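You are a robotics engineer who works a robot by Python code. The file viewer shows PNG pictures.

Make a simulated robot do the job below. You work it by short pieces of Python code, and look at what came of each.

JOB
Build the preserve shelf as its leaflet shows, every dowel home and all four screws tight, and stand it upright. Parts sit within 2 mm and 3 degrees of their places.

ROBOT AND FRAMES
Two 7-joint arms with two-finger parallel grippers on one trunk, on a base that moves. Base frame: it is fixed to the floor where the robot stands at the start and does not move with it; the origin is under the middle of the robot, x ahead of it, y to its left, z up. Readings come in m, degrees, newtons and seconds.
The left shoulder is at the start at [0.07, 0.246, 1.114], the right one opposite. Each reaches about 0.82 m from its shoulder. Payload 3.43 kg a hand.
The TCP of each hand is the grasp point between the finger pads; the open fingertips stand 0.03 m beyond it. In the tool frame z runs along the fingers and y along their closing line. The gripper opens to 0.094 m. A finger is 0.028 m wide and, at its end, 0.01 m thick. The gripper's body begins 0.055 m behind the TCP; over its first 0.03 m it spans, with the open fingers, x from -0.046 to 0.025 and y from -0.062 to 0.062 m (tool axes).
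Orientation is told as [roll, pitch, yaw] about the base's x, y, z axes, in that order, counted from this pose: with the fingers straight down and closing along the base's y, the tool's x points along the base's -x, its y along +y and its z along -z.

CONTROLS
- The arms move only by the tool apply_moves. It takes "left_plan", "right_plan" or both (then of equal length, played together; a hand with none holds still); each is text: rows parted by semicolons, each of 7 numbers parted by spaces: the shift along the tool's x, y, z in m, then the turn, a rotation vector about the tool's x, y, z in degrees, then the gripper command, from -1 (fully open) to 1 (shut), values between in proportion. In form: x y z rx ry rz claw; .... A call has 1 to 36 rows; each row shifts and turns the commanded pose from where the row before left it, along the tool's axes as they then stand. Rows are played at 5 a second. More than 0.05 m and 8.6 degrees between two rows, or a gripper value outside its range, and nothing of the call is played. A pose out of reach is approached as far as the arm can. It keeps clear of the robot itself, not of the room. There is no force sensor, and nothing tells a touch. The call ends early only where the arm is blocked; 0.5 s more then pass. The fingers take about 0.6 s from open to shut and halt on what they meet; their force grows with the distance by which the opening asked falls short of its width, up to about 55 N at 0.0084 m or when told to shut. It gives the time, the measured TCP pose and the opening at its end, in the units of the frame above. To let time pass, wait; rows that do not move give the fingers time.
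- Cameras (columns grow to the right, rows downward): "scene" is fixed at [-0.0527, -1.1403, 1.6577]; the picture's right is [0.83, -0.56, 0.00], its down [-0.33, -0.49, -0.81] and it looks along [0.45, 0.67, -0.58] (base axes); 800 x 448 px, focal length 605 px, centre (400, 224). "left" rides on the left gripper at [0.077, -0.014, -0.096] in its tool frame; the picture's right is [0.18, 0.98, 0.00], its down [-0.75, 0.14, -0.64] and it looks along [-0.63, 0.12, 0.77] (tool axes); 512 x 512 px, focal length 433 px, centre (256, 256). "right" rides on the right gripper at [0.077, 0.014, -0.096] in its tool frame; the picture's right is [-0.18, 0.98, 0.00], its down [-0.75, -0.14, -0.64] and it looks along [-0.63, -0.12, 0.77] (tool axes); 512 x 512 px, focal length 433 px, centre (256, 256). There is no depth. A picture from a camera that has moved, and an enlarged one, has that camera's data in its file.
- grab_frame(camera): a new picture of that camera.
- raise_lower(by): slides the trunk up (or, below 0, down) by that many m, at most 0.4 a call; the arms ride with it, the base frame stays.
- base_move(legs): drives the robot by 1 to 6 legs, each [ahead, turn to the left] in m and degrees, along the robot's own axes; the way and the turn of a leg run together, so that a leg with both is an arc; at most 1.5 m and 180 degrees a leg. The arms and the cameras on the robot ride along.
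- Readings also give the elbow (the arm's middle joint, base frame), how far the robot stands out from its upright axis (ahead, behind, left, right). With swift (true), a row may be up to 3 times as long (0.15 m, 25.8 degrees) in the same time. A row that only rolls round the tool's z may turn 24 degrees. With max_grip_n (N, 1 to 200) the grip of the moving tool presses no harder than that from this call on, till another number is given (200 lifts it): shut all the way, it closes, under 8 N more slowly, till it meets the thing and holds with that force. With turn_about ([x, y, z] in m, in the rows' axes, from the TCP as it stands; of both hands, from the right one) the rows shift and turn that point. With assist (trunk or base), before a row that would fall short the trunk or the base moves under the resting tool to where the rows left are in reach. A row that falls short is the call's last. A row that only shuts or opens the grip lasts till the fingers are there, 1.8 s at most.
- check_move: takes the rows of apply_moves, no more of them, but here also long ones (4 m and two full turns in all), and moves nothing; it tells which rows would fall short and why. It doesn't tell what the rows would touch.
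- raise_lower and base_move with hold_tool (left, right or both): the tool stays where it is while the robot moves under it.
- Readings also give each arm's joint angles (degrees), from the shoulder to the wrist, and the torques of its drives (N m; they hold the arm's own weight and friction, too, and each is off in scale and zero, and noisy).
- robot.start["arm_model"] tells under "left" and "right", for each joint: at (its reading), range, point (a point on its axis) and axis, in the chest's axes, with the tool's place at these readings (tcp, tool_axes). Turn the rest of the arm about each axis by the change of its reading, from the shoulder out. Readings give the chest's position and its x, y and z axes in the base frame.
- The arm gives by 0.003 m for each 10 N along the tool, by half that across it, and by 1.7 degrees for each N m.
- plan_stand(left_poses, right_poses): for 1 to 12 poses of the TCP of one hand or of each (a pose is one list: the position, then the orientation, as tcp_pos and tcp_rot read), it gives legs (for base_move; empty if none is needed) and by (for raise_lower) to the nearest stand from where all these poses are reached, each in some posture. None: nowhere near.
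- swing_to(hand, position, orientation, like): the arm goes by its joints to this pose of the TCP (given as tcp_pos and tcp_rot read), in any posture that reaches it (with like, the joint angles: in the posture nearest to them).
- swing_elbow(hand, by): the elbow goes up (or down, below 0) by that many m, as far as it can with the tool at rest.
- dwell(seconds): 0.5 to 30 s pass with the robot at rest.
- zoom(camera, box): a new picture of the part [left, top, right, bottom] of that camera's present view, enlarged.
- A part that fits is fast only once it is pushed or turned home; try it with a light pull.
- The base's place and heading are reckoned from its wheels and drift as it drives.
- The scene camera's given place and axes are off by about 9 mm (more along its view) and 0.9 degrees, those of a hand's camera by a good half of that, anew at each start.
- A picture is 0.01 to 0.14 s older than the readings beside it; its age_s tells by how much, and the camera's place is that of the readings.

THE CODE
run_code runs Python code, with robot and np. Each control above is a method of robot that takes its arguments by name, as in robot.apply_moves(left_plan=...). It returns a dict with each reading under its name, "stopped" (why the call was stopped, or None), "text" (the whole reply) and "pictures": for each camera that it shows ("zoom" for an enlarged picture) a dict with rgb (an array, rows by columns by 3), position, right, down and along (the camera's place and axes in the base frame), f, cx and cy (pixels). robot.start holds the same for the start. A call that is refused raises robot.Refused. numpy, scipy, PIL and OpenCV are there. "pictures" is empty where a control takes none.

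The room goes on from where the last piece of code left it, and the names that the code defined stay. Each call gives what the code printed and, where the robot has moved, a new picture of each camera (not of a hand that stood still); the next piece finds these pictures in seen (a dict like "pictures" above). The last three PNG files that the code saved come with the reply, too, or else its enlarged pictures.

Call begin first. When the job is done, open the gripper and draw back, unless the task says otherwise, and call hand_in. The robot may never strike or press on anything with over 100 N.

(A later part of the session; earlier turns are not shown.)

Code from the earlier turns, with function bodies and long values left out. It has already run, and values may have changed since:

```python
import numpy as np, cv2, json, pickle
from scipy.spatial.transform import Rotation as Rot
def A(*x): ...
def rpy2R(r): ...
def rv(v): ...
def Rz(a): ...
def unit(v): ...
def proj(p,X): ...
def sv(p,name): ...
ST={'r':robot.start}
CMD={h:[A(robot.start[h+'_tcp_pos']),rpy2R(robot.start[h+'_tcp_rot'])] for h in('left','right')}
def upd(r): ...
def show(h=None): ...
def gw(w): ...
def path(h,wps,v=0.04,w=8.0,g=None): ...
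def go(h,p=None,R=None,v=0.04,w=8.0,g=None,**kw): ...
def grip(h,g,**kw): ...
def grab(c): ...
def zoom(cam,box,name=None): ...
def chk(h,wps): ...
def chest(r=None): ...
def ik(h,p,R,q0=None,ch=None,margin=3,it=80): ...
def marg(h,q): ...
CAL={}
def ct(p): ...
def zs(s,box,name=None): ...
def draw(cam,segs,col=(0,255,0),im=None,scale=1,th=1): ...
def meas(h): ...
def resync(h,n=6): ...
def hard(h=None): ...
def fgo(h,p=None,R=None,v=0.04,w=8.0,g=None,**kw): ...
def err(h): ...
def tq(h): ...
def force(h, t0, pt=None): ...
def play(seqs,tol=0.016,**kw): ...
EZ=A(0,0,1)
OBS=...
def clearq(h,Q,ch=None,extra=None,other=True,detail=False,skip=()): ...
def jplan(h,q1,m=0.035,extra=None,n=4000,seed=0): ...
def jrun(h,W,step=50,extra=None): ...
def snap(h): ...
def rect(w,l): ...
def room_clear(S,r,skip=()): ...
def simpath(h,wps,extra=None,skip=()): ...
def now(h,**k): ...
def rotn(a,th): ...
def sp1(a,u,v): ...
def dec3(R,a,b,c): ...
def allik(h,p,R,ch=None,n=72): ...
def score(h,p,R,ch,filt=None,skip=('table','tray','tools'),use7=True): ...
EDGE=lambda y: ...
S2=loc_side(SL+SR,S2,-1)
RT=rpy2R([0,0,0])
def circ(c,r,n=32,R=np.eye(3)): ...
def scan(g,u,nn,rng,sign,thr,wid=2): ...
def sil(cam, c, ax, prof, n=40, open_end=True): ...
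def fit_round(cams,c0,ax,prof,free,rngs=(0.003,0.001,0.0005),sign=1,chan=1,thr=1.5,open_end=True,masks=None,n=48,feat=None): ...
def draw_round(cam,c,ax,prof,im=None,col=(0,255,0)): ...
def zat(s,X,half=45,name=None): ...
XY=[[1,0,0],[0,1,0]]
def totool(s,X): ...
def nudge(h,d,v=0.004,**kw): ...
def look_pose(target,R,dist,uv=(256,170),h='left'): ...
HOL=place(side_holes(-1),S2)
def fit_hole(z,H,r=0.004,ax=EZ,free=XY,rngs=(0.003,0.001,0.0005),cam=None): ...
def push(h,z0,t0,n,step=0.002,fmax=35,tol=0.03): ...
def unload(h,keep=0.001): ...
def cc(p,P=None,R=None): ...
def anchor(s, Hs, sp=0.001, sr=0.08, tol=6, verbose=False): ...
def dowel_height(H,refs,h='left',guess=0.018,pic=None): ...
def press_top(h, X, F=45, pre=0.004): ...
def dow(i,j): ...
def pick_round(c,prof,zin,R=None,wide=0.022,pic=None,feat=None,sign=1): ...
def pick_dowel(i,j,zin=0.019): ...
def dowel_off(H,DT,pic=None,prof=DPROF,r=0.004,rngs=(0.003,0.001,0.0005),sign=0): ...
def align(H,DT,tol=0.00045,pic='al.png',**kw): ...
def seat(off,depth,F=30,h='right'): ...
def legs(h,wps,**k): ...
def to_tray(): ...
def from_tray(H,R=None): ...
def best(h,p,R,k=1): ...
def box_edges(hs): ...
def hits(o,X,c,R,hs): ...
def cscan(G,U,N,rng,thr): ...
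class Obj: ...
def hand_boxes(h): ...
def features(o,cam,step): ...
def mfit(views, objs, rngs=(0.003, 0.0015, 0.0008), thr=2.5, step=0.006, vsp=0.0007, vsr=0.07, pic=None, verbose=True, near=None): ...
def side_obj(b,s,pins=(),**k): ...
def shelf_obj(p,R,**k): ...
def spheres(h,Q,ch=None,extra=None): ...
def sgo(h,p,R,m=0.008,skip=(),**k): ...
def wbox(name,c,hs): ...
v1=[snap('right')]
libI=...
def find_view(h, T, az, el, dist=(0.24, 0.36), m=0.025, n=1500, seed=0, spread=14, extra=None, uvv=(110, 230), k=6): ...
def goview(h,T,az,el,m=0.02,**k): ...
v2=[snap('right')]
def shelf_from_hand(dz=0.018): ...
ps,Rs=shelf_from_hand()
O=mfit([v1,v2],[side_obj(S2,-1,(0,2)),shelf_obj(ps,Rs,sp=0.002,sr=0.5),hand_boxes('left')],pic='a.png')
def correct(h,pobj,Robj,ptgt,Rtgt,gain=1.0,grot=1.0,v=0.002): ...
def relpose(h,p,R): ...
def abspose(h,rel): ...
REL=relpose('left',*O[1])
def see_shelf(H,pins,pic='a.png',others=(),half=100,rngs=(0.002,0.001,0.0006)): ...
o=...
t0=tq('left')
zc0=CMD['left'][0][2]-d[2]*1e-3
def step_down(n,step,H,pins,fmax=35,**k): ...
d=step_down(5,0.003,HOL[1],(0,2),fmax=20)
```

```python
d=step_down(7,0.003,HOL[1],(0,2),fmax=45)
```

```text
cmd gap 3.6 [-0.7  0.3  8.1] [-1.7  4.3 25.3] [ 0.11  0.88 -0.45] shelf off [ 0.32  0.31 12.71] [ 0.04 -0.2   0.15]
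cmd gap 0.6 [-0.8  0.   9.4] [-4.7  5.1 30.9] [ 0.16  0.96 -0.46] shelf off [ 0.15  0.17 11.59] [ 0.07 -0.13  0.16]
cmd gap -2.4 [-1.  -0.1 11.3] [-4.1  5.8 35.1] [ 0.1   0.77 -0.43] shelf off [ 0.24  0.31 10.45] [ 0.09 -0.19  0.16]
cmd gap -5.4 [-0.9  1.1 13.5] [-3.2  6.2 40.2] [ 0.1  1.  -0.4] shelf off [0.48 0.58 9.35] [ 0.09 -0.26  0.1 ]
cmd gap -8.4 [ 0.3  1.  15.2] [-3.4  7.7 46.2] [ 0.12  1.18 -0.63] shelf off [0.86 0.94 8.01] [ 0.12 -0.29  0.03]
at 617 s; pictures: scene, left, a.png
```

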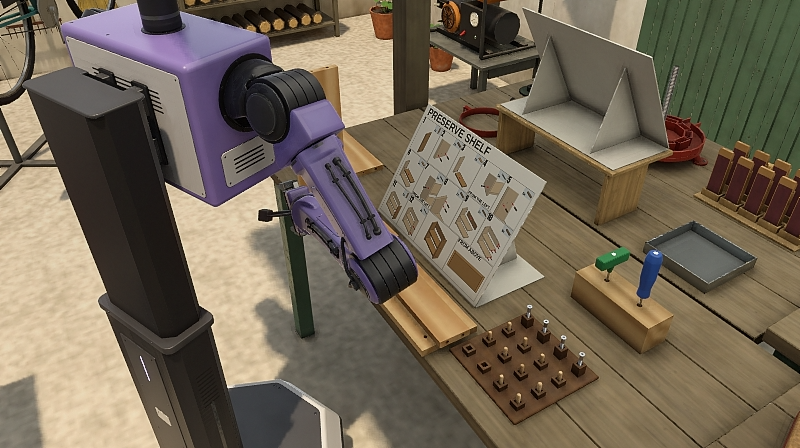

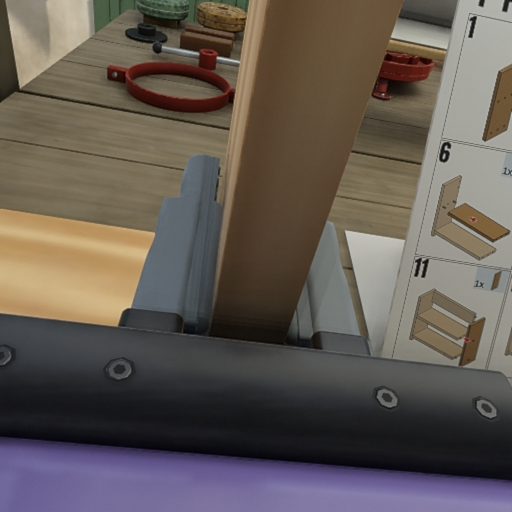

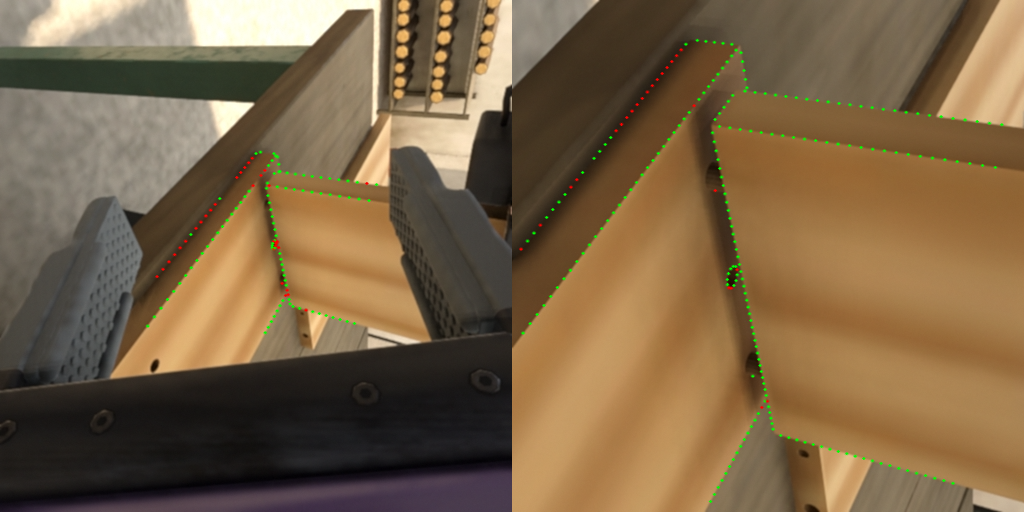

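```python
upd(robot.dwell(seconds=2)); print(force('left',t0),err('left')[0]); see_shelf(HOL[1],(0,2))
d=step_down(4,0.003,HOL[1],(0,2),fmax=64); show('left')
```

```text
(array([-2.5,  6.9, 43.3]), array([ 0.05,  0.6 , -0.61])) [ 0.3871  0.8418 14.9337]
 shelf off [0.74 0.68 7.71] [ 0.1  -0.25  0.01]
cmd gap -11.4 [-1.8  0.1 18.3] [-2.9  6.6 49. ] [ 0.09  0.93 -0.  ] shelf off [-0.13 -0.17  7.61] [ 0.06 -0.21  0.13]
cmd gap -14.4 [-0.9  0.6 19.1] [-3.   7.2 51.5] [ 0.07  1.07 -0.37] shelf off [0.51 0.56 6.32] [ 0.12 -0.24  0.08]
cmd gap -17.4 [-1.2  0.3 19.6] [-3.2  7.3 51.8] [ 0.1   1.31 -0.43] shelf off [0.07 0.07 1.47] [-0.01  0.07  0.07]
cmd gap -20.4 [-1.3 -0.8 18.6] [-4.8  7.2 51.9] [ 0.1   1.1  -0.43] shelf off [0.6  0.47 0.98] [-0.01 -0.1  -0.04]
left [0.5035 0.106  0.9403] [-166.8, 89.1, 12.3] w 0.0202 q [44.0, 48.7, 75.4, 116.3, 135.7, -77.9, -40.8] tq [-6.5, 4.36, -8.48, -6.41, 5.56, 5.17, 0.04]
at 623 s; pictures: scene, left, a.png
```

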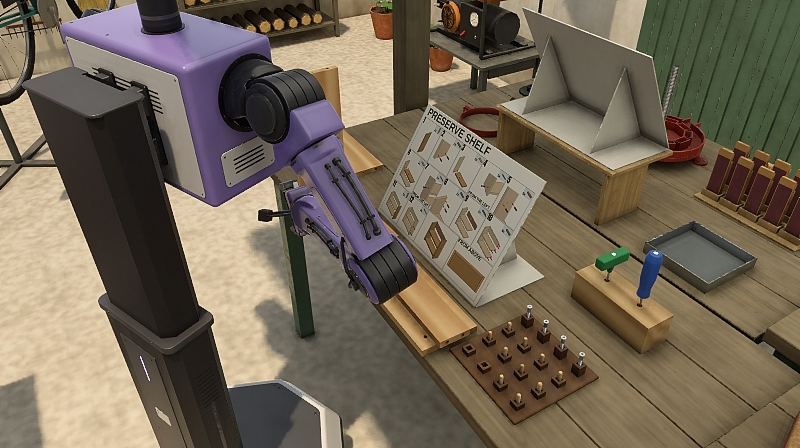

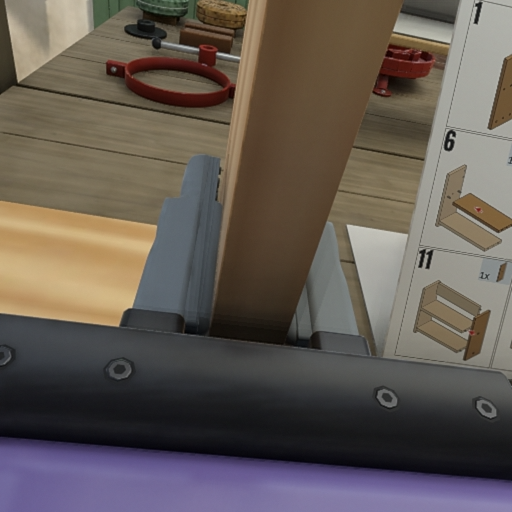

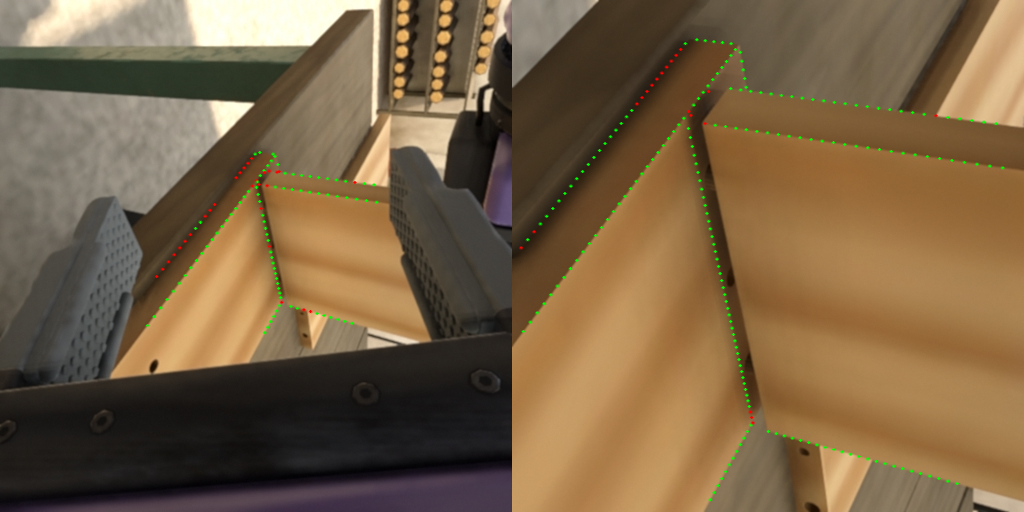

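```python
unload('left',0.0); print(force('left',t0),err('left'))
def gap_view(H,name='a.png'):
    s=snap('right'); z=zat(s,H+[-0.06,-0.008,0.003],45); z2=zat(s,H+[0.05,-0.008,0.003],45)
    segs=[[H+Rz(S2[3])@A(x,-0.008,g) for x in(-0.075,-0.066)] for g in(0,0.002,0.004,0.006)]+[[H+Rz(S2[3])@A(x,-0.008,g) for x in(0.066,0.08)] for g in(0,0.002,0.004,0.006)]
    sv(np.concatenate([draw(cc(z),segs),draw(cc(z2),segs)],1),name)
gap_view(HOL[1]); show('right')
top=HOL[1]+[0,0,0.328+0.005]
for yaw in (0,90,45): print(yaw); best('right',top+[0,0,0.03],rpy2R([0,0,yaw]))
```

```text
(array([-0.2,  0.2,  2.3]), array([ 0.06,  0.53, -0.17])) (array([ 0.1522,  0.3069, -0.9341]), array([-0.2698, -0.1617,  0.0372]))
right [ 0.3842 -0.0223  0.8542] [62.4, -2.2, -4.8] w 0.094 q [-7.1, 45.7, 120.8, 122.8, -165.0, -19.4, 98.0] tq [3.09, 1.5, 2.09, 7.32, 0.01, 0.78, 0.06]
0
    s- w- [  77.   -0.  116.   84.  -45. -151.  160.] 9
    s- w+ [ 104.    5.   86.   84.   70.  109. -117.] 9
90
    s- w- [  74.   -2.  120.   84.  -42. -160.   77.] -14
    s- w+ [ 94.   5.  98.  84.  51. 122. 147.] -14
45
    s- w- [  74.   -2.  120.   84.  -42. -160.  122.] 1
    s- w+ [  90.    4.  102.   84.   44.  127. -171.] 1
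at 625 s; pictures: scene, right, left, a.png
```

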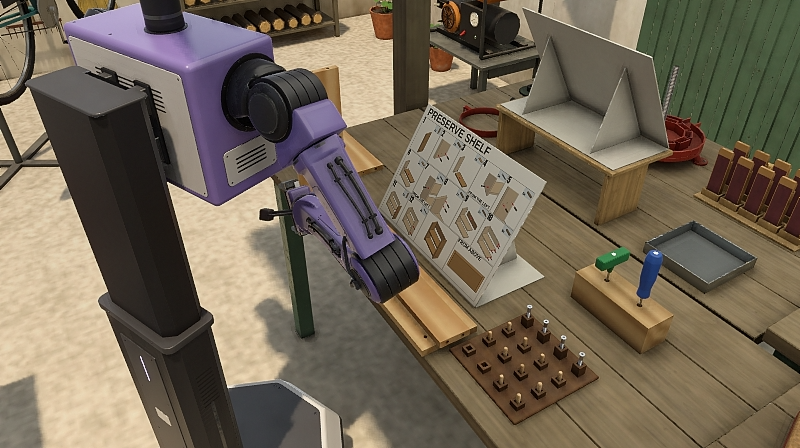

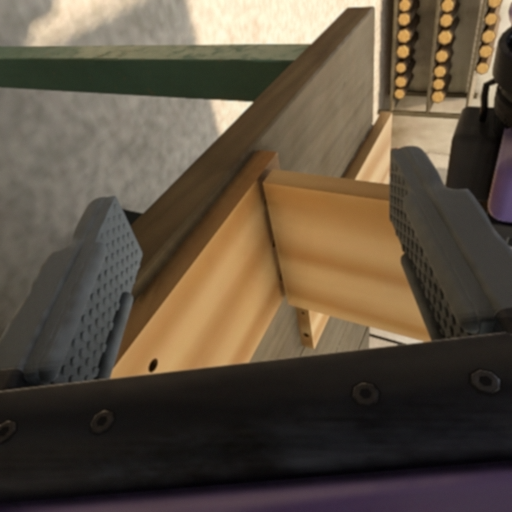

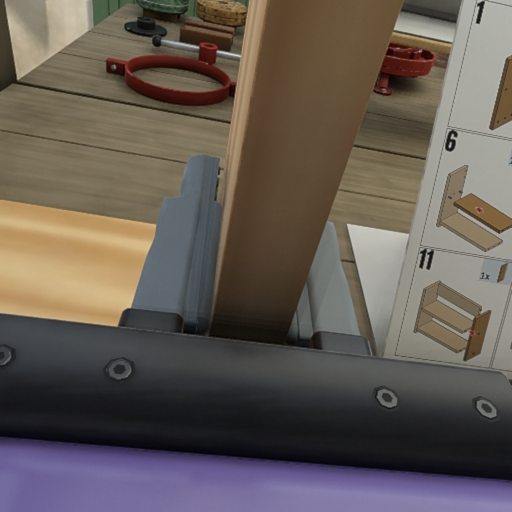

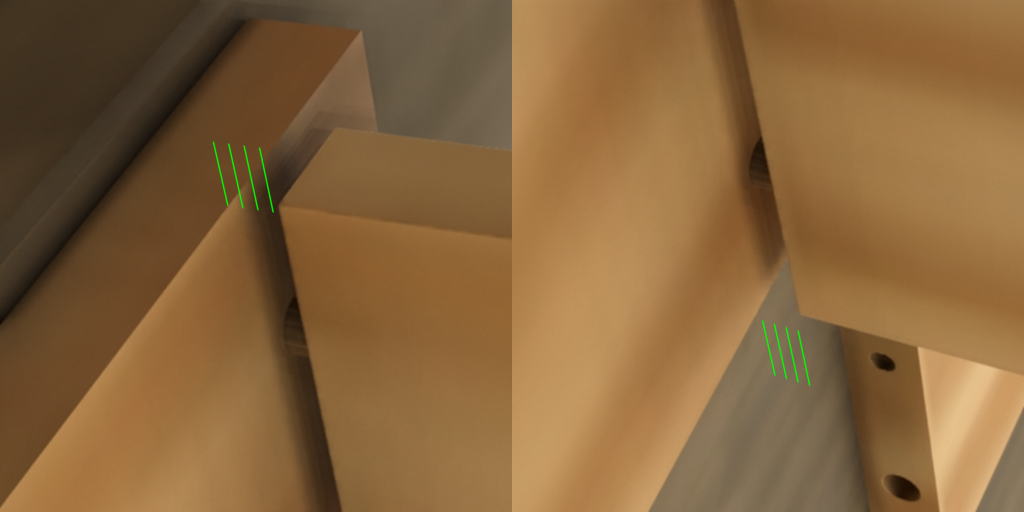

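```python
OBS['s1']=([0,-0.52,0.7],[0.14,-0.17,0.795])
RP_=rpy2R([0,0,S2[3]])
sgo('right',[0.42,-0.09,0.9],None); show('right')
q1,e=ik('right',[0.55,-0.1,1.05],RP_,[140,-5,30,110,-10,-80,50],margin=8); print(q1,e,clearq('right',q1,detail=True))
W,good=jplan('right',q1,m=0.05,n=2500); print(np.round(W),good)
```

```text
right [ 0.4201 -0.0899  0.8998] [62.3, -2.2, -4.8] w 0.094 q [-10.8, 64.6, 130.1, 134.0, -152.7, -13.1, 93.5] tq [2.94, 4.02, 3.41, 6.59, -0.03, 0.84, 0.07]
[152.5475   2.5372  22.6053 122.448  -11.6033 -40.2625  69.3034] 0.00014216892640640577 {'leaflet': 0.165, 'table': 0.237, 'tray': 0.403, 'tools': 0.432, 'post': 0.553, 'riser': 0.418, 'bench': 0.691, 'shelf': 0.117, 's1': 0.221, 'chest': 0.105, 'col': 0.139, 'other': 0.136}
plan clear 0.051 want 0.05 tcp box [ 0.42 -0.1   0.9 ] [ 0.55 -0.08  1.05]
[[ -11.   65.  130.  134. -153.  -13.   94.]
 [  17.   66.  113.  134. -121.  -33.  103.]
 [  47.   67.   95.  134.  -95.  -46.   85.]
 [  82.   60.   70.  129.  -72.  -52.   83.]
 [ 129.   47.   35.  130.  -50.  -39.   77.]
 [ 153.    3.   23.  122.  -12.  -40.   69.]] True
at 626 s; pictures: scene, right, left
```

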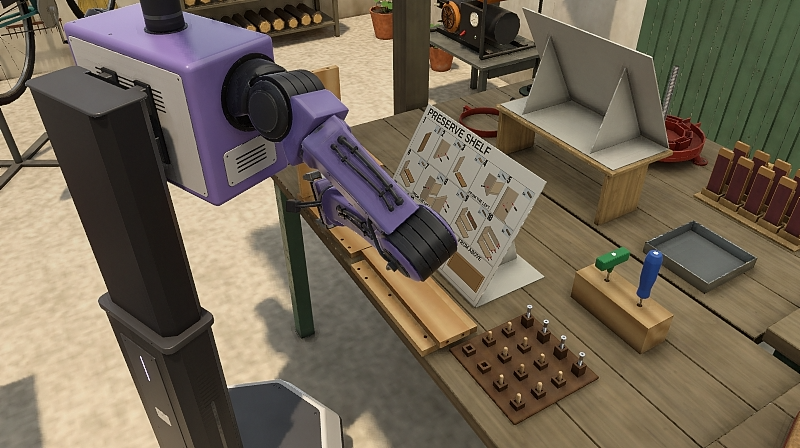

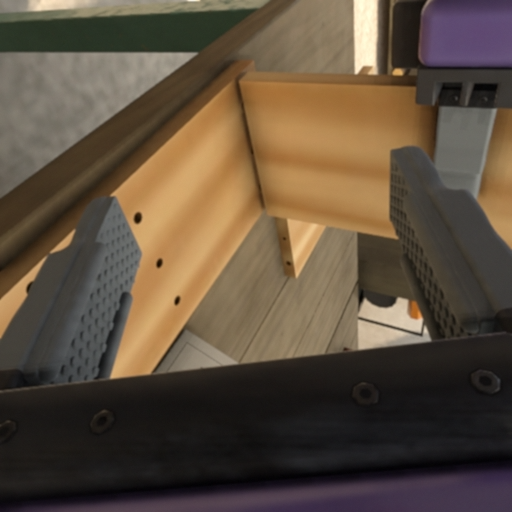

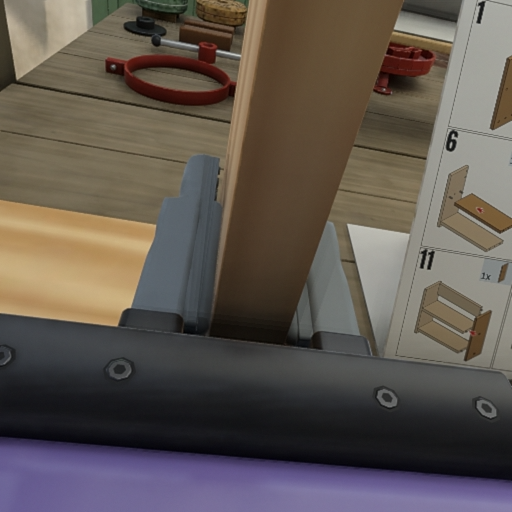

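```python
jrun('right',W)
RP_=rpy2R([0,0,90+S2[3]])
sgo('right',[0.54,-0.06,1.2],RP_); sgo('right',[HOL[1][0],HOL[1][1],1.19],RP_,g=gw(0.04)); resync('right',3); show('right')
s=snap('right'); z=zat(s,HOL[1]+[0,0,0.3345],150)
sv(draw(cc(z),[circ(HOL[k]+[0,0,0.3345],0.004) for k in range(3)]),'a.png')
```

```text
right q [152.9, 0.9, 22.1, 122.4, -9.1, -39.6, 67.2]
resync right [0.4933 0.6257 0.2241] [-0.0478 -0.0911 -0.0641]
right [0.523  0.1061 1.1898] [-0.2, 0.1, 88.9] w 0.0398 q [139.3, -5.5, 54.4, 80.9, -6.3, -85.1, 15.1] tq [13.27, 5.8, 4.14, -6.53, -0.01, 0.09, 0.04]
at 640 s; pictures: scene, right, left, a.png
```

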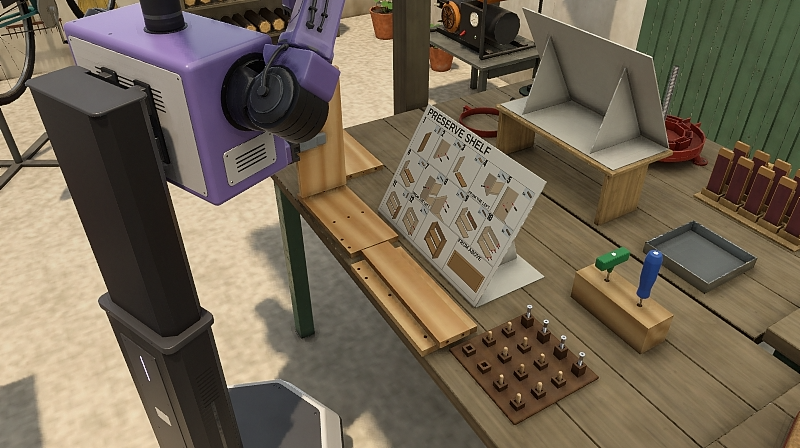

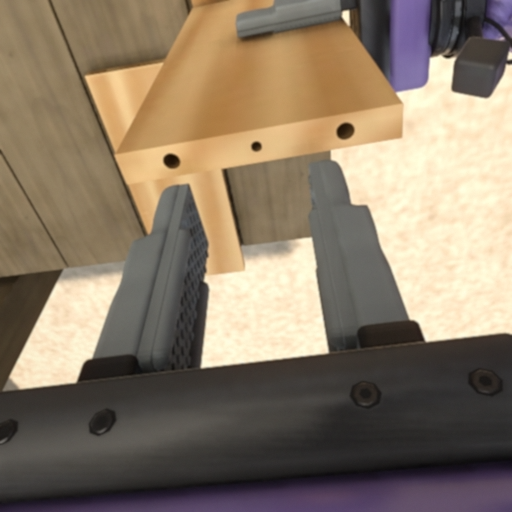

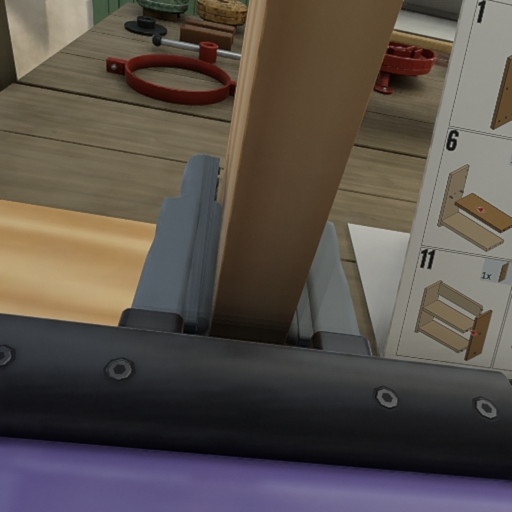

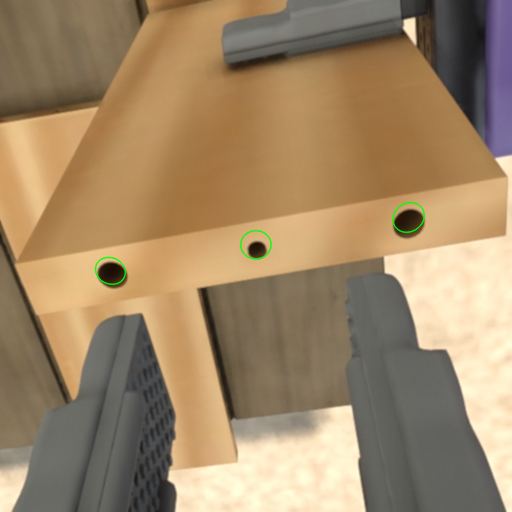

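```python
libJ=r'''
def tipz(h): return meas(h)[0][2]-0.0295
def press_at(h,X,F=45,emax=0.0185,pre=0.004,verbose=False):
    # fingertips press straight down on the surface at X; gives the tip height under load and after easing off
    X=A(X); go(h,X+[0,0,0.0295+pre],None,v=0.012,tol=0.03); go(h,X+[0,0,0.0295+0.002],None,v=0.002); t0=tq(h)
    go(h,X+[0,0,0.0295-0.006],None,v=0.002,tol=0.035); log=[]
    try:
        for k in range(14):
            f=force(h,t0)[0]; e=err(h)[0]; log.append((float(f[2]),round((tipz(h)-X[2])*1000,1)))
            if f[2]>F-2 or e[2]>emax*1000: break
            nudge(h,[0,0,-min(0.004,max(0.001,(F-f[2])/2600))],v=0.0015,tol=0.04)
    except RuntimeError as ex:
        print('press ended:',ex); hard(h)
    zl=tipz(h); print(' press',log if verbose else log[-1],'f',f,'e',e.round(1))
    go(h,[X[0],X[1],zl+0.0295+0.005],None,v=0.004,tol=0.04); return zl
'''
open('libJ.py','w').write(libJ); exec(libJ)
grip('left',gw(0.028)); grip('right',gw(0.009))
zt=HOL[1][2]+0.3345
for k in (2,0,2,0):
    go('right',[HOL[k][0],HOL[k][1],zt+0.0295+0.008],None,v=0.02)
    z=press_at('right',[HOL[k][0],HOL[k][1],zt],F=46,verbose=True); print(k,'gap',round((z-HOL[1][2]-0.328)*1000,1))
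```

```text
press [(8.9, np.float64(-0.8)), (17.3, np.float64(-0.7)), (25.6, np.float64(-0.6)), (33.1, np.float64(-0.4)), (41.2, np.float64(-1.0))] f [ 6.1  2.7 41.2] e [ 0.4 -1.4 21. ]
2 gap 5.5
 press [(8.3, np.float64(-0.8)), (17.2, np.float64(-0.6)), (26.0, np.float64(-0.8)), (33.2, np.float64(-1.6)), (41.8, np.float64(-1.8))] f [-0.   0.5 41.8] e [-2.3 -0.7 20.2]
0 gap 4.7
 press [(8.9, np.float64(-0.8)), (17.0, np.float64(-1.1)), (25.7, np.float64(-1.3)), (31.5, np.float64(-1.2)), (41.6, np.float64(-1.5))] f [ 5.8  2.  41.6] e [ 0.6 -0.9 20.5]
2 gap 5.0
 press [(10.4, np.float64(-1.4)), (16.7, np.float64(-1.8)), (25.2, np.float64(-1.2)), (33.8, np.float64(-2.2)), (42.0, np.float64(-1.9))] f [ 1.   3.9 42. ] e [-2.  -0.9 20.1]
0 gap 4.6
at 677 s; pictures: scene, right, left
```

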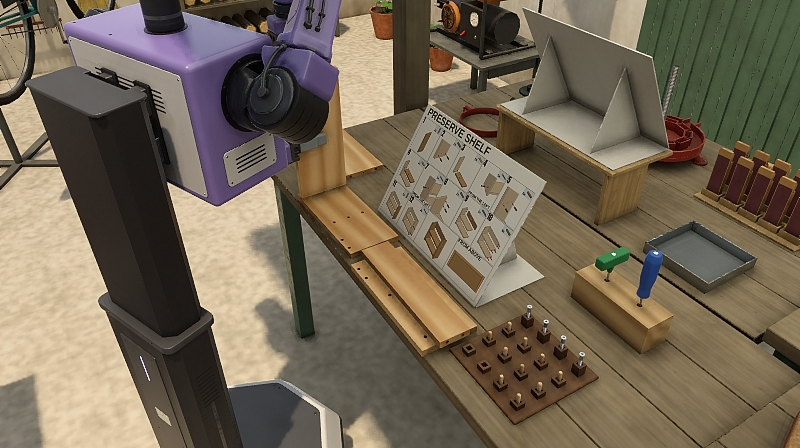

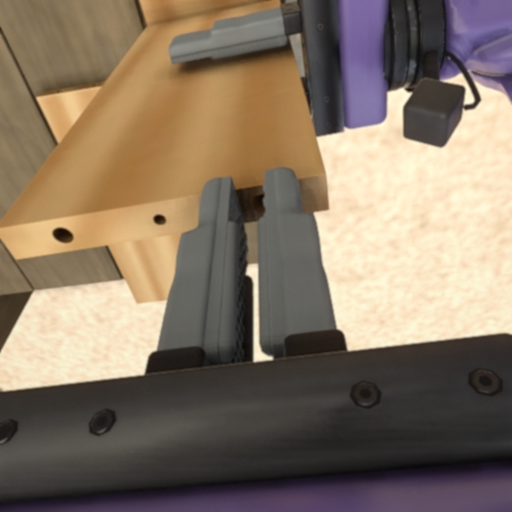

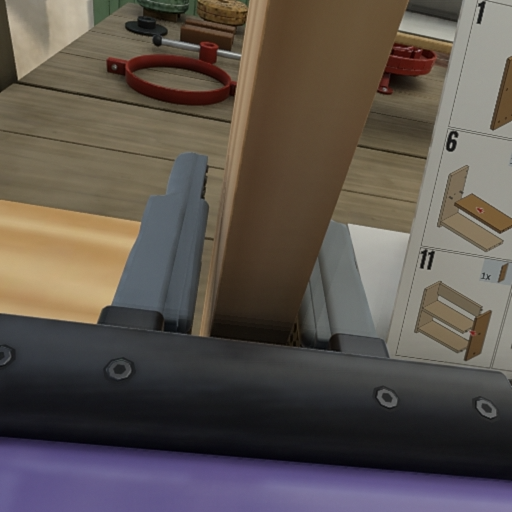

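```python
grip('left',1); grip('right',gw(0.04))
zt=HOL[1][2]+0.3335
go('right',[HOL[1][0],HOL[1][1],zt+0.0295+0.008],None,v=0.02); go('right',[HOL[1][0],HOL[1][1],zt+0.0295+0.002],None,v=0.002)
nudge('left',[0,0,-0.0005])
tR,tL=tq('right'),tq('left'); c0=chest(); zl0=meas('left')[0][2]
def both(dl,dr):
    play({'left':path('left',[(CMD['left'][0]-[0,0,dl],None)],v=0.0015),'right':path('right',[(CMD['right'][0]-[0,0,dr],None)],v=0.0015)},tol=0.04)
    fl,fr=force('left',tL)[0],force('right',tR)[0]; c=chest()
    print('L',fl,err('left')[0][2].round(1),'R',fr,err('right')[0][2].round(1),'sum',round(fl[2]+fr[2]),'gap %.1f'%((tipz('right')-HOL[1][2]-0.328)*1000),'left moved %.1f'%((meas('left')[0][2]-zl0)*1000),'chest',((c[0]-c0[0])*1000).round(1),Rot.from_matrix(c[1]@c0[1].T).as_rotvec(degrees=True).round(2))
    return fl[2],fr[2]
both(0.0,0.008); both(0.004,0.005); both(0.004,0.004)
for k in range(5):
    fl,fr=both(0.002,0.002)
    if fl+fr>68: break
```

```text
L [ 2.1 -1.4 -1.2] 0.8 R [-1.6 -3.2 11.7] 5.7 sum 10 gap 5.2 left moved 0.1 chest [-0.6  1.1 -0.1] [ 0.04 -0.05 -0.01]
L [1.  3.2 7.3] 4.2 R [ 1.2  0.7 21.1] 10.2 sum 28 gap 4.7 left moved -0.6 chest [-2.   0.5 -0.6] [ 0.07 -0.1   0.  ]
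L [ 0.6  7.  15.8] 8.2 R [ 1.6 -3.8 28.9] 14.4 sum 45 gap 4.9 left moved -0.6 chest [-4.1 -0.5  0.8] [ 0.1  -0.2   0.01]
L [ 1.2  5.2 19.3] 10.0 R [ 1.3 -0.5 30.7] 16.6 sum 50 gap 5.1 left moved -0.7 chest [-4.9 -0.3  0.8] [ 0.11 -0.22  0.01]
L [ 1.9  4.1 21.3] 11.4 R [ 1.  -0.7 33. ] 17.6 sum 54 gap 4.1 left moved -1.3 chest [-5.  -0.5  0.8] [ 0.12 -0.23  0.  ]
L [-0.6  5.4 23.1] 12.2 R [ 2.2 -1.4 34.8] 18.1 sum 58 gap 2.6 left moved -2.5 chest [-4.3 -0.4 -0.8] [ 0.13 -0.25  0.  ]
L [-0.3  6.  25.8] 13.9 R [ 3.4 -0.8 35.9] 18.9 sum 62 gap 1.4 left moved -2.8 chest [-4.6 -0.6 -0.8] [ 0.14 -0.27  0.  ]
L [ 0.4  6.9 27.1] 15.8 R [ 2.1 -3.4 38.4] 20.9 sum 66 gap 1.4 left moved -3.0 chest [-6.2  0.5 -0.1] [ 0.16 -0.29  0.  ]
at 688 s; pictures: scene, right, left
```

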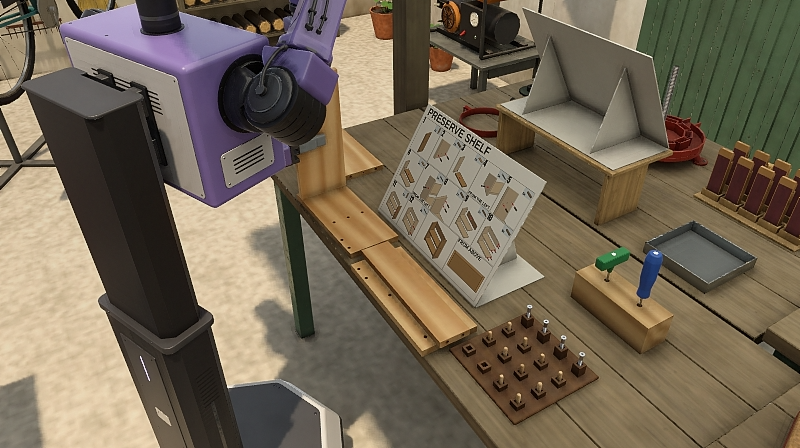

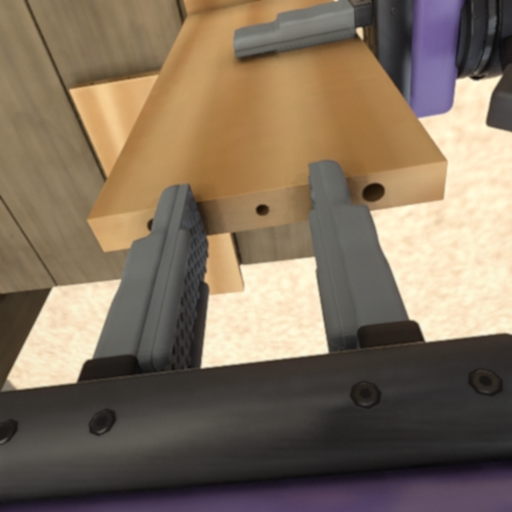

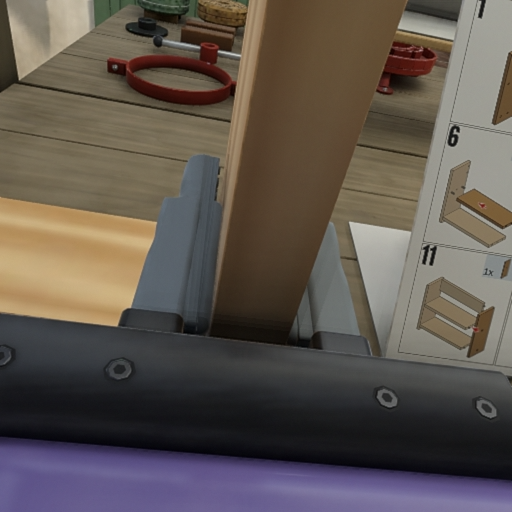

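```python
for k in range(4):
    fl,fr=both(0.002,0.0015)
    if fl+fr>75: break
def unload2():
    play({h:path(h,[([CMD[h][0][0],CMD[h][0][1],meas(h)[0][2]+(0.004 if h=='right' else 0)],None)],v=0.003) for h in('left','right')},tol=0.04)
unload2(); nudge('right',[0,0,0.04],v=0.02)
sgo('right',[0.54,-0.08,1.17],RP_,g=-1); sgo('right',[0.54,-0.1,0.98],rpy2R([0,-15,88]))
wbox('shelf',HOL[1]+[0,0,0.165],[0.068,0.011,0.168])
R1=rpy2R([0,-35,90]); P1=look_pose(HOL[1]+[0,0,0.01],R1,0.27,(256,170),'right'); sgo('right',P1,R1)
s=snap('right'); z=zat(s,HOL[1]+[-0.05,-0.008,0.003],45); z2=zat(s,HOL[1]+[0.05,-0.008,0.003],45); sv(np.concatenate([z['rgb'],z2['rgb']],1),'a.png')
```

```text
L [-0.9  7.  31.3] 15.4 R [ 4.3  1.4 39.5] 21.4 sum 71 gap 0.4 left moved -5.4 chest [-6.4  0.4 -0.1] [ 0.16 -0.3   0.  ]
L [-1.9  8.  36.6] 17.6 R [ 2.7 -4.8 40.9] 22.9 sum 78 gap 0.4 left moved -5.1 chest [-6.8 -1.   0.9] [ 0.17 -0.32  0.01]
at 697 s; pictures: scene, right, left, a.png
```

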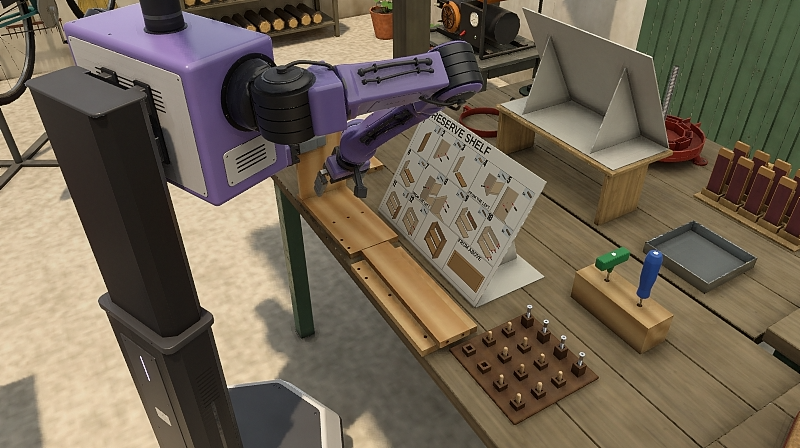

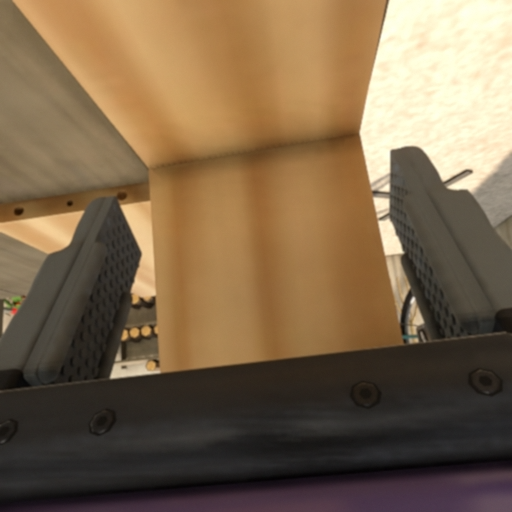

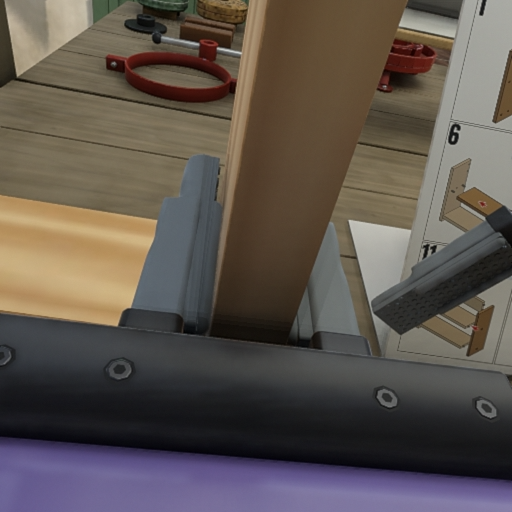

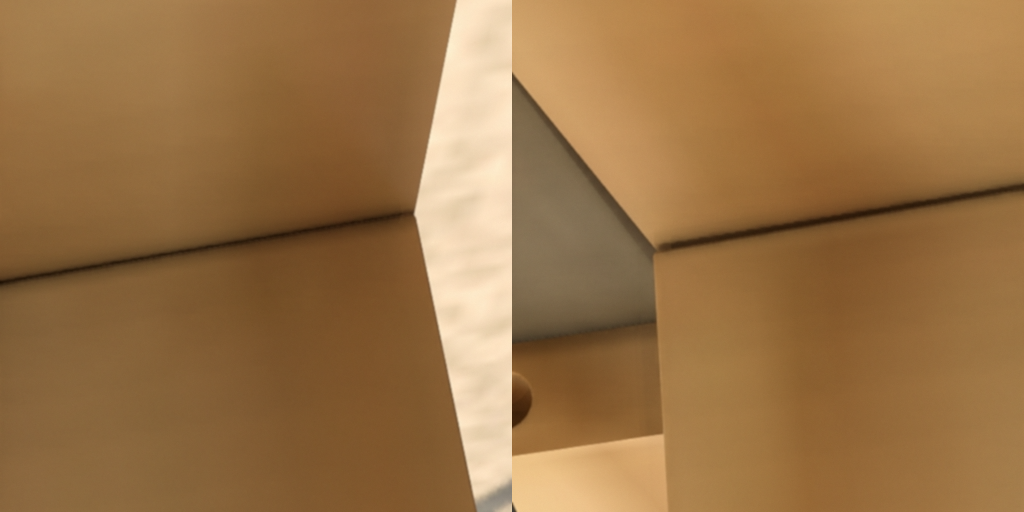

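```python
libK=r'''
def pick_round(c,prof,zin,R=None,wide=0.022,pic=None,**kw):
    R=RT if R is None else R
    fgo('right',c+[0,0,0.056],R,g=gw(wide),v=0.025); s=snap('right'); z=zat(s,c,45)
    c,n,m=fit_round([cc(z)],c,EZ,prof,XY,**kw)
    def dr():
        if pic: sv(draw(cc(z),[circ(c,prof[0][1])],im=draw_round(cc(z),c,EZ,prof)),pic)
    dr()
    if n<18 or m>0.25: raise RuntimeError('poor fit %d %.2f'%(n,m))
    for zt in (0.046,0.04):
        t=totool(s,c); nudge('right',R@A(t[0],t[1]+0.0005,t[2]-zt))
        s=snap('right'); z=zat(s,c,45); c2,n,m=fit_round([cc(z)],c,EZ,prof,XY,rngs=(0.0015,0.0006),**kw)
        if np.linalg.norm(c2-c)>0.002: raise RuntimeError('fit jumped')
        c=c2
    dr(); t=totool(s,c); nudge('right',R@A(t[0]*.7,(t[1]+0.0005)*.7,t[2]-zin),v=0.006)
    p,Q=meas('right'); t2=Q.T@(c-p)
    grip('right',1,max_grip_n=200); go('right'); w=ST['r']['right_width']; print('picked at',c,'t',(t*1000).round(1),(t2*1000).round(1),'w',w)
    return c,w
def pick_screw(j,zin=0.018):
    c,w=pick_round(dow(3,j)+[0,0,0.02],[(0,0.005)],zin,wide=0.024,pic='pick.png',chan=2,open_end=False)
    if not 0.004<w<0.0105: raise RuntimeError('bad grip')
    nudge('right',[0,0,0.035],v=0.005); go('right',[CMD['right'][0][0],CMD['right'][0][1],0.91],None,v=0.02)
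'''
open('libK.py','w').write(libK); exec(libK)
show('right')
sgo('right',[0.54,-0.1,0.95],rpy2R([0,-10,80])); sgo('right',[0.56,-0.18,0.92],rpy2R([0,0,30])); show('right')
sgo('right',[0.57,-0.35,0.9],RT); sgo('right',[0.6,-0.56,0.9],RT); resync('right',3); show('right')
```

```text
right [ 0.5155 -0.0069  0.8722] [0.4, -34.8, 89.8] w 0.094 q [93.4, 30.9, 45.3, 113.9, -133.8, -22.3, 51.7] tq [13.06, 0.33, 6.65, 0.82, -0.11, 0.25, 0.07]
right [ 0.5592 -0.1806  0.92  ] [0.0, -0.1, 30.0] w 0.094 q [130.6, 16.4, 14.3, 123.9, -63.3, -26.4, 62.6] tq [12.29, -0.38, 2.7, -2.25, 0.16, -0.07, 0.12]
resync right [ 0.594  -0.7289 -0.4605] [0.146  0.1392 0.167 ]
right [ 0.5996 -0.5595  0.9006] [0.2, 0.1, 0.3] w 0.094 q [160.5, 57.2, -43.2, 104.8, -41.6, -31.8, 9.6] tq [6.21, -12.71, 2.95, -3.04, 0.0, 0.08, 0.1]
at 704 s; pictures: scene, right, left
```

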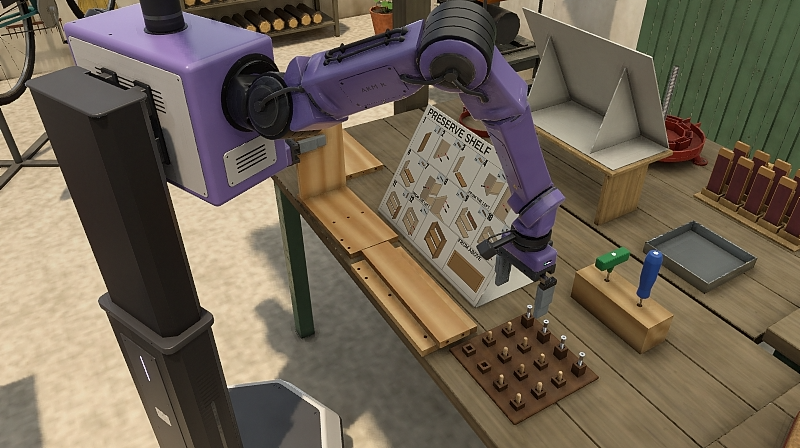

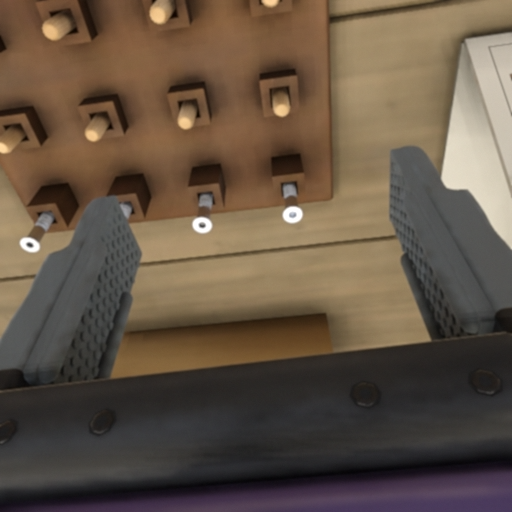

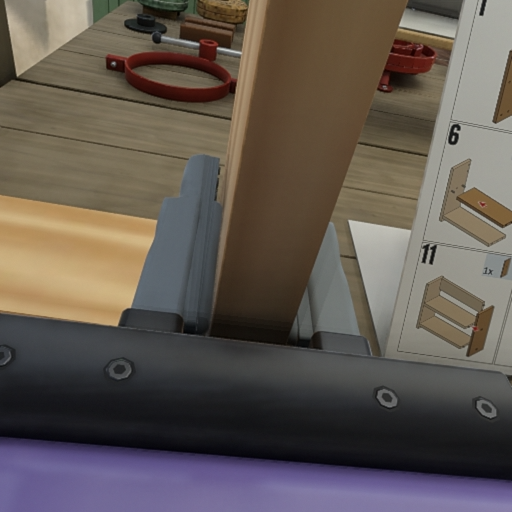

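```python
c0_=dow(3,0)+[0,0,0.02]; Z=[]
for yaw in (0,-90):
    R=rpy2R([0,0,yaw]); sgo('right',c0_+[0,0,0.062],R,g=gw(0.03),skip=('tray',)); s=snap('right'); Z.append(zat(s,c0_-[0,0,0.008],50))
    print(fit_round([cc(Z[-1])],c0_,EZ,[(0,0.005)],XY,chan=2,open_end=False,rngs=(0.004,0.001,0.0005)))
c,n,m=fit_round([cc(z) for z in Z],c0_,EZ,[(0,0.005)],np.eye(3),chan=2,open_end=False,rngs=(0.004,0.001,0.0005)); print(c,n,m,c-c0_)
sv(np.concatenate([draw(cc(z),[circ(c,0.005),circ(c-[0,0,0.02],0.0035)]) for z in Z],1),'a.png')
```

```text
(array([ 0.6442, -0.5479,  0.816 ]), 48, 0.01)
(array([ 0.644, -0.549,  0.816]), 48, 0.04)
[ 0.6436 -0.5478  0.817 ] 69 0.03 [-0.002   0.0009  0.001 ]
at 708 s; pictures: scene, right, a.png
```

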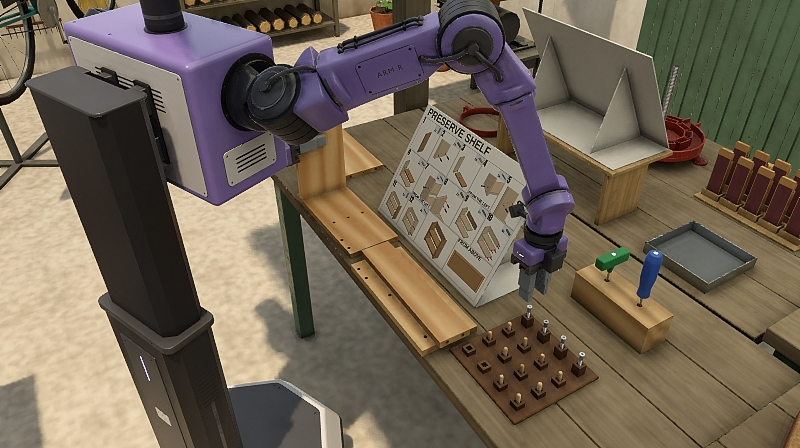

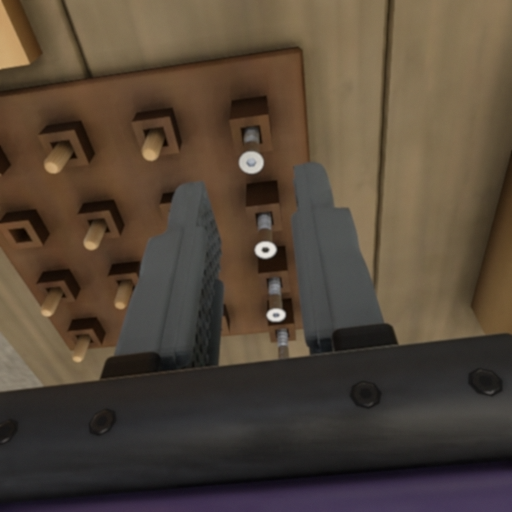

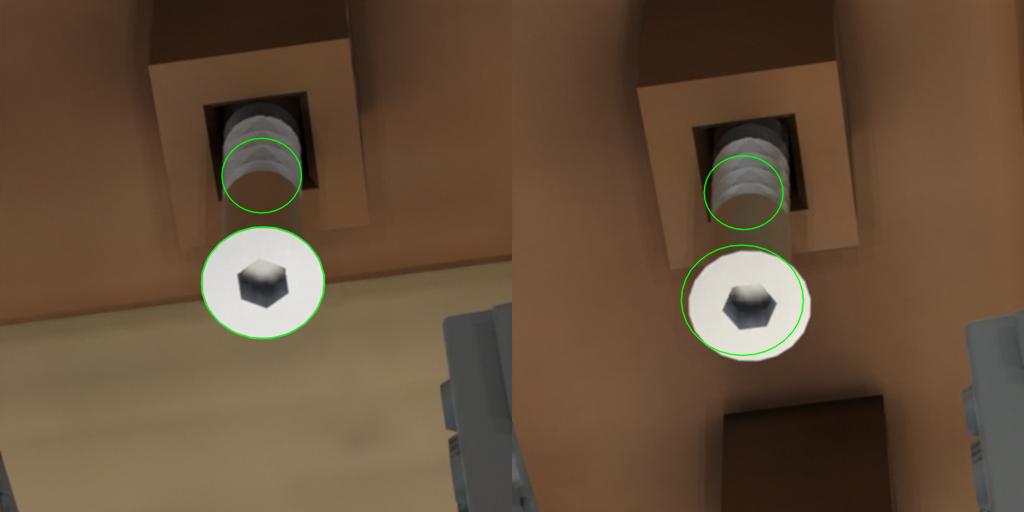

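```python
sgo('right',c0_+[0,0,0.062],RT,skip=('tray',))
pick_screw(0); s=snap('right'); z=zs(s,[200,110,320,230])
SPROF=[(0,0.002),(0.004,0.0035),(0.02,0.0035)]
sv(draw_round(ct(z),A(0,-0.0005,0.068),EZ,SPROF),'a.png'); zoom('scene',[500,250,580,330],'b.png')
```

```text
picked at [ 0.6444 -0.5482  0.816 ] t [ 0.1 -0.3 39.8] [-0.8 -1.  17.7] w 0.0079
at 719 s; pictures: scene, right, pick.png, a.png, b.png
```

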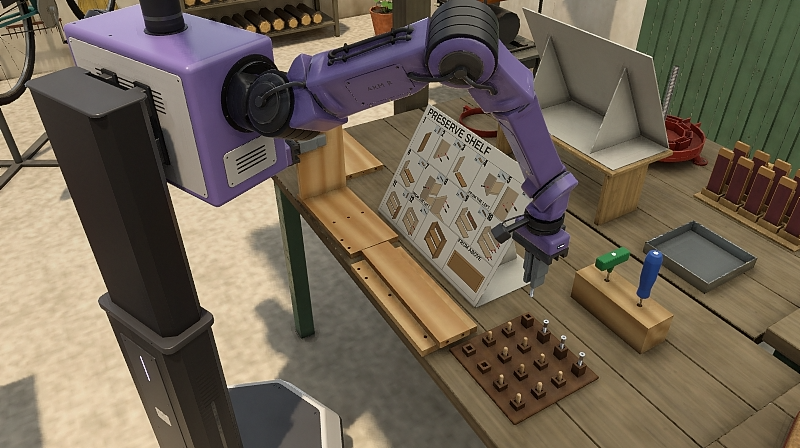

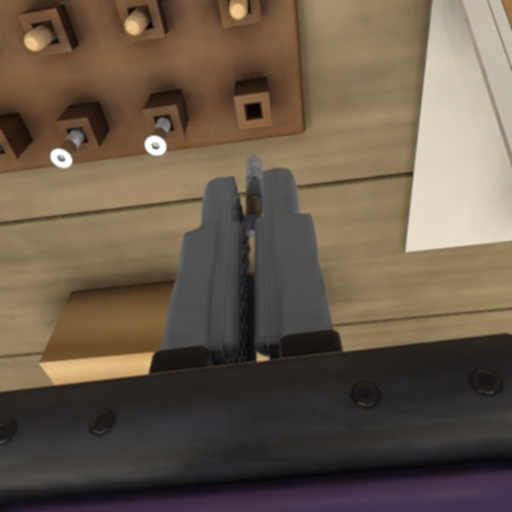

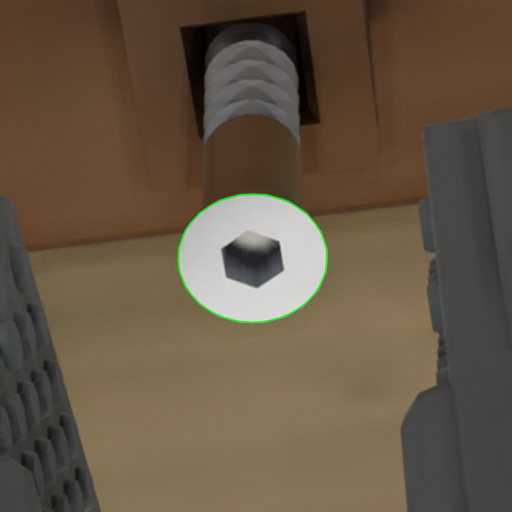

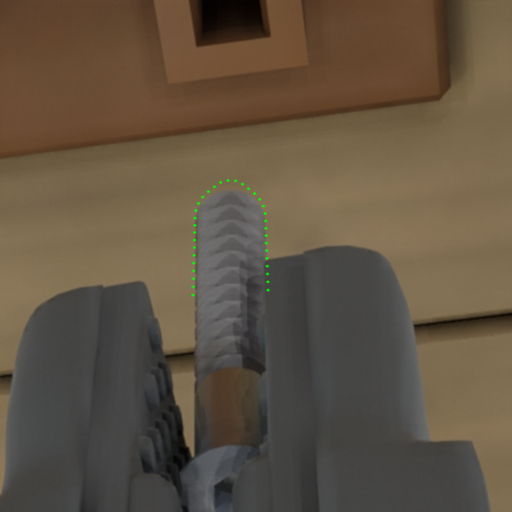

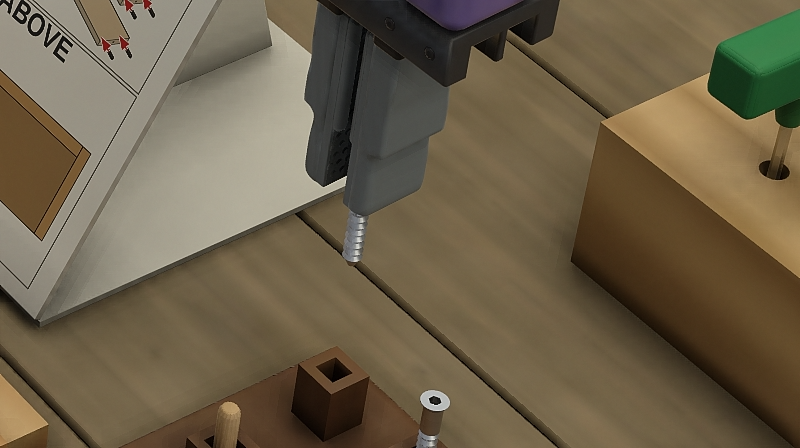

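```python
sgo('right',[0.56,-0.62,0.93],rpy2R([0,0,-49]))
p,R=meas('right'); S=grab('scene'); u=proj(S,p+R@A(0,0,0.035)); z=zoom('scene',[u[0]-66,u[1]-37,u[0]+66,u[1]+37])
w=ST['r']['right_width']
segs=[[p+R@A(x,-0.004,0.0),p+R@A(x,-0.004,0.03)] for x in(-0.014,0.014)]+[[p+R@A(0,0,0.03),p+R@A(0,0,0.068)]]
sv(draw(z,segs,scale=2),'a.png')
tL=tq('left'); nudge('left',[0,0,0.008],v=0.002); print(force('left',tL),err('left'))
zoom('scene',[270,130,420,270],'b.png')
```

```text
(array([-1.2, -0.3, -6.6]), array([0.41, 0.36, 0.14])) (array([ 0.4407,  1.2924, -1.1763]), array([0.4489, 0.1111, 0.0694]))
at 722 s; pictures: scene, right, left, a.png, b.png
```

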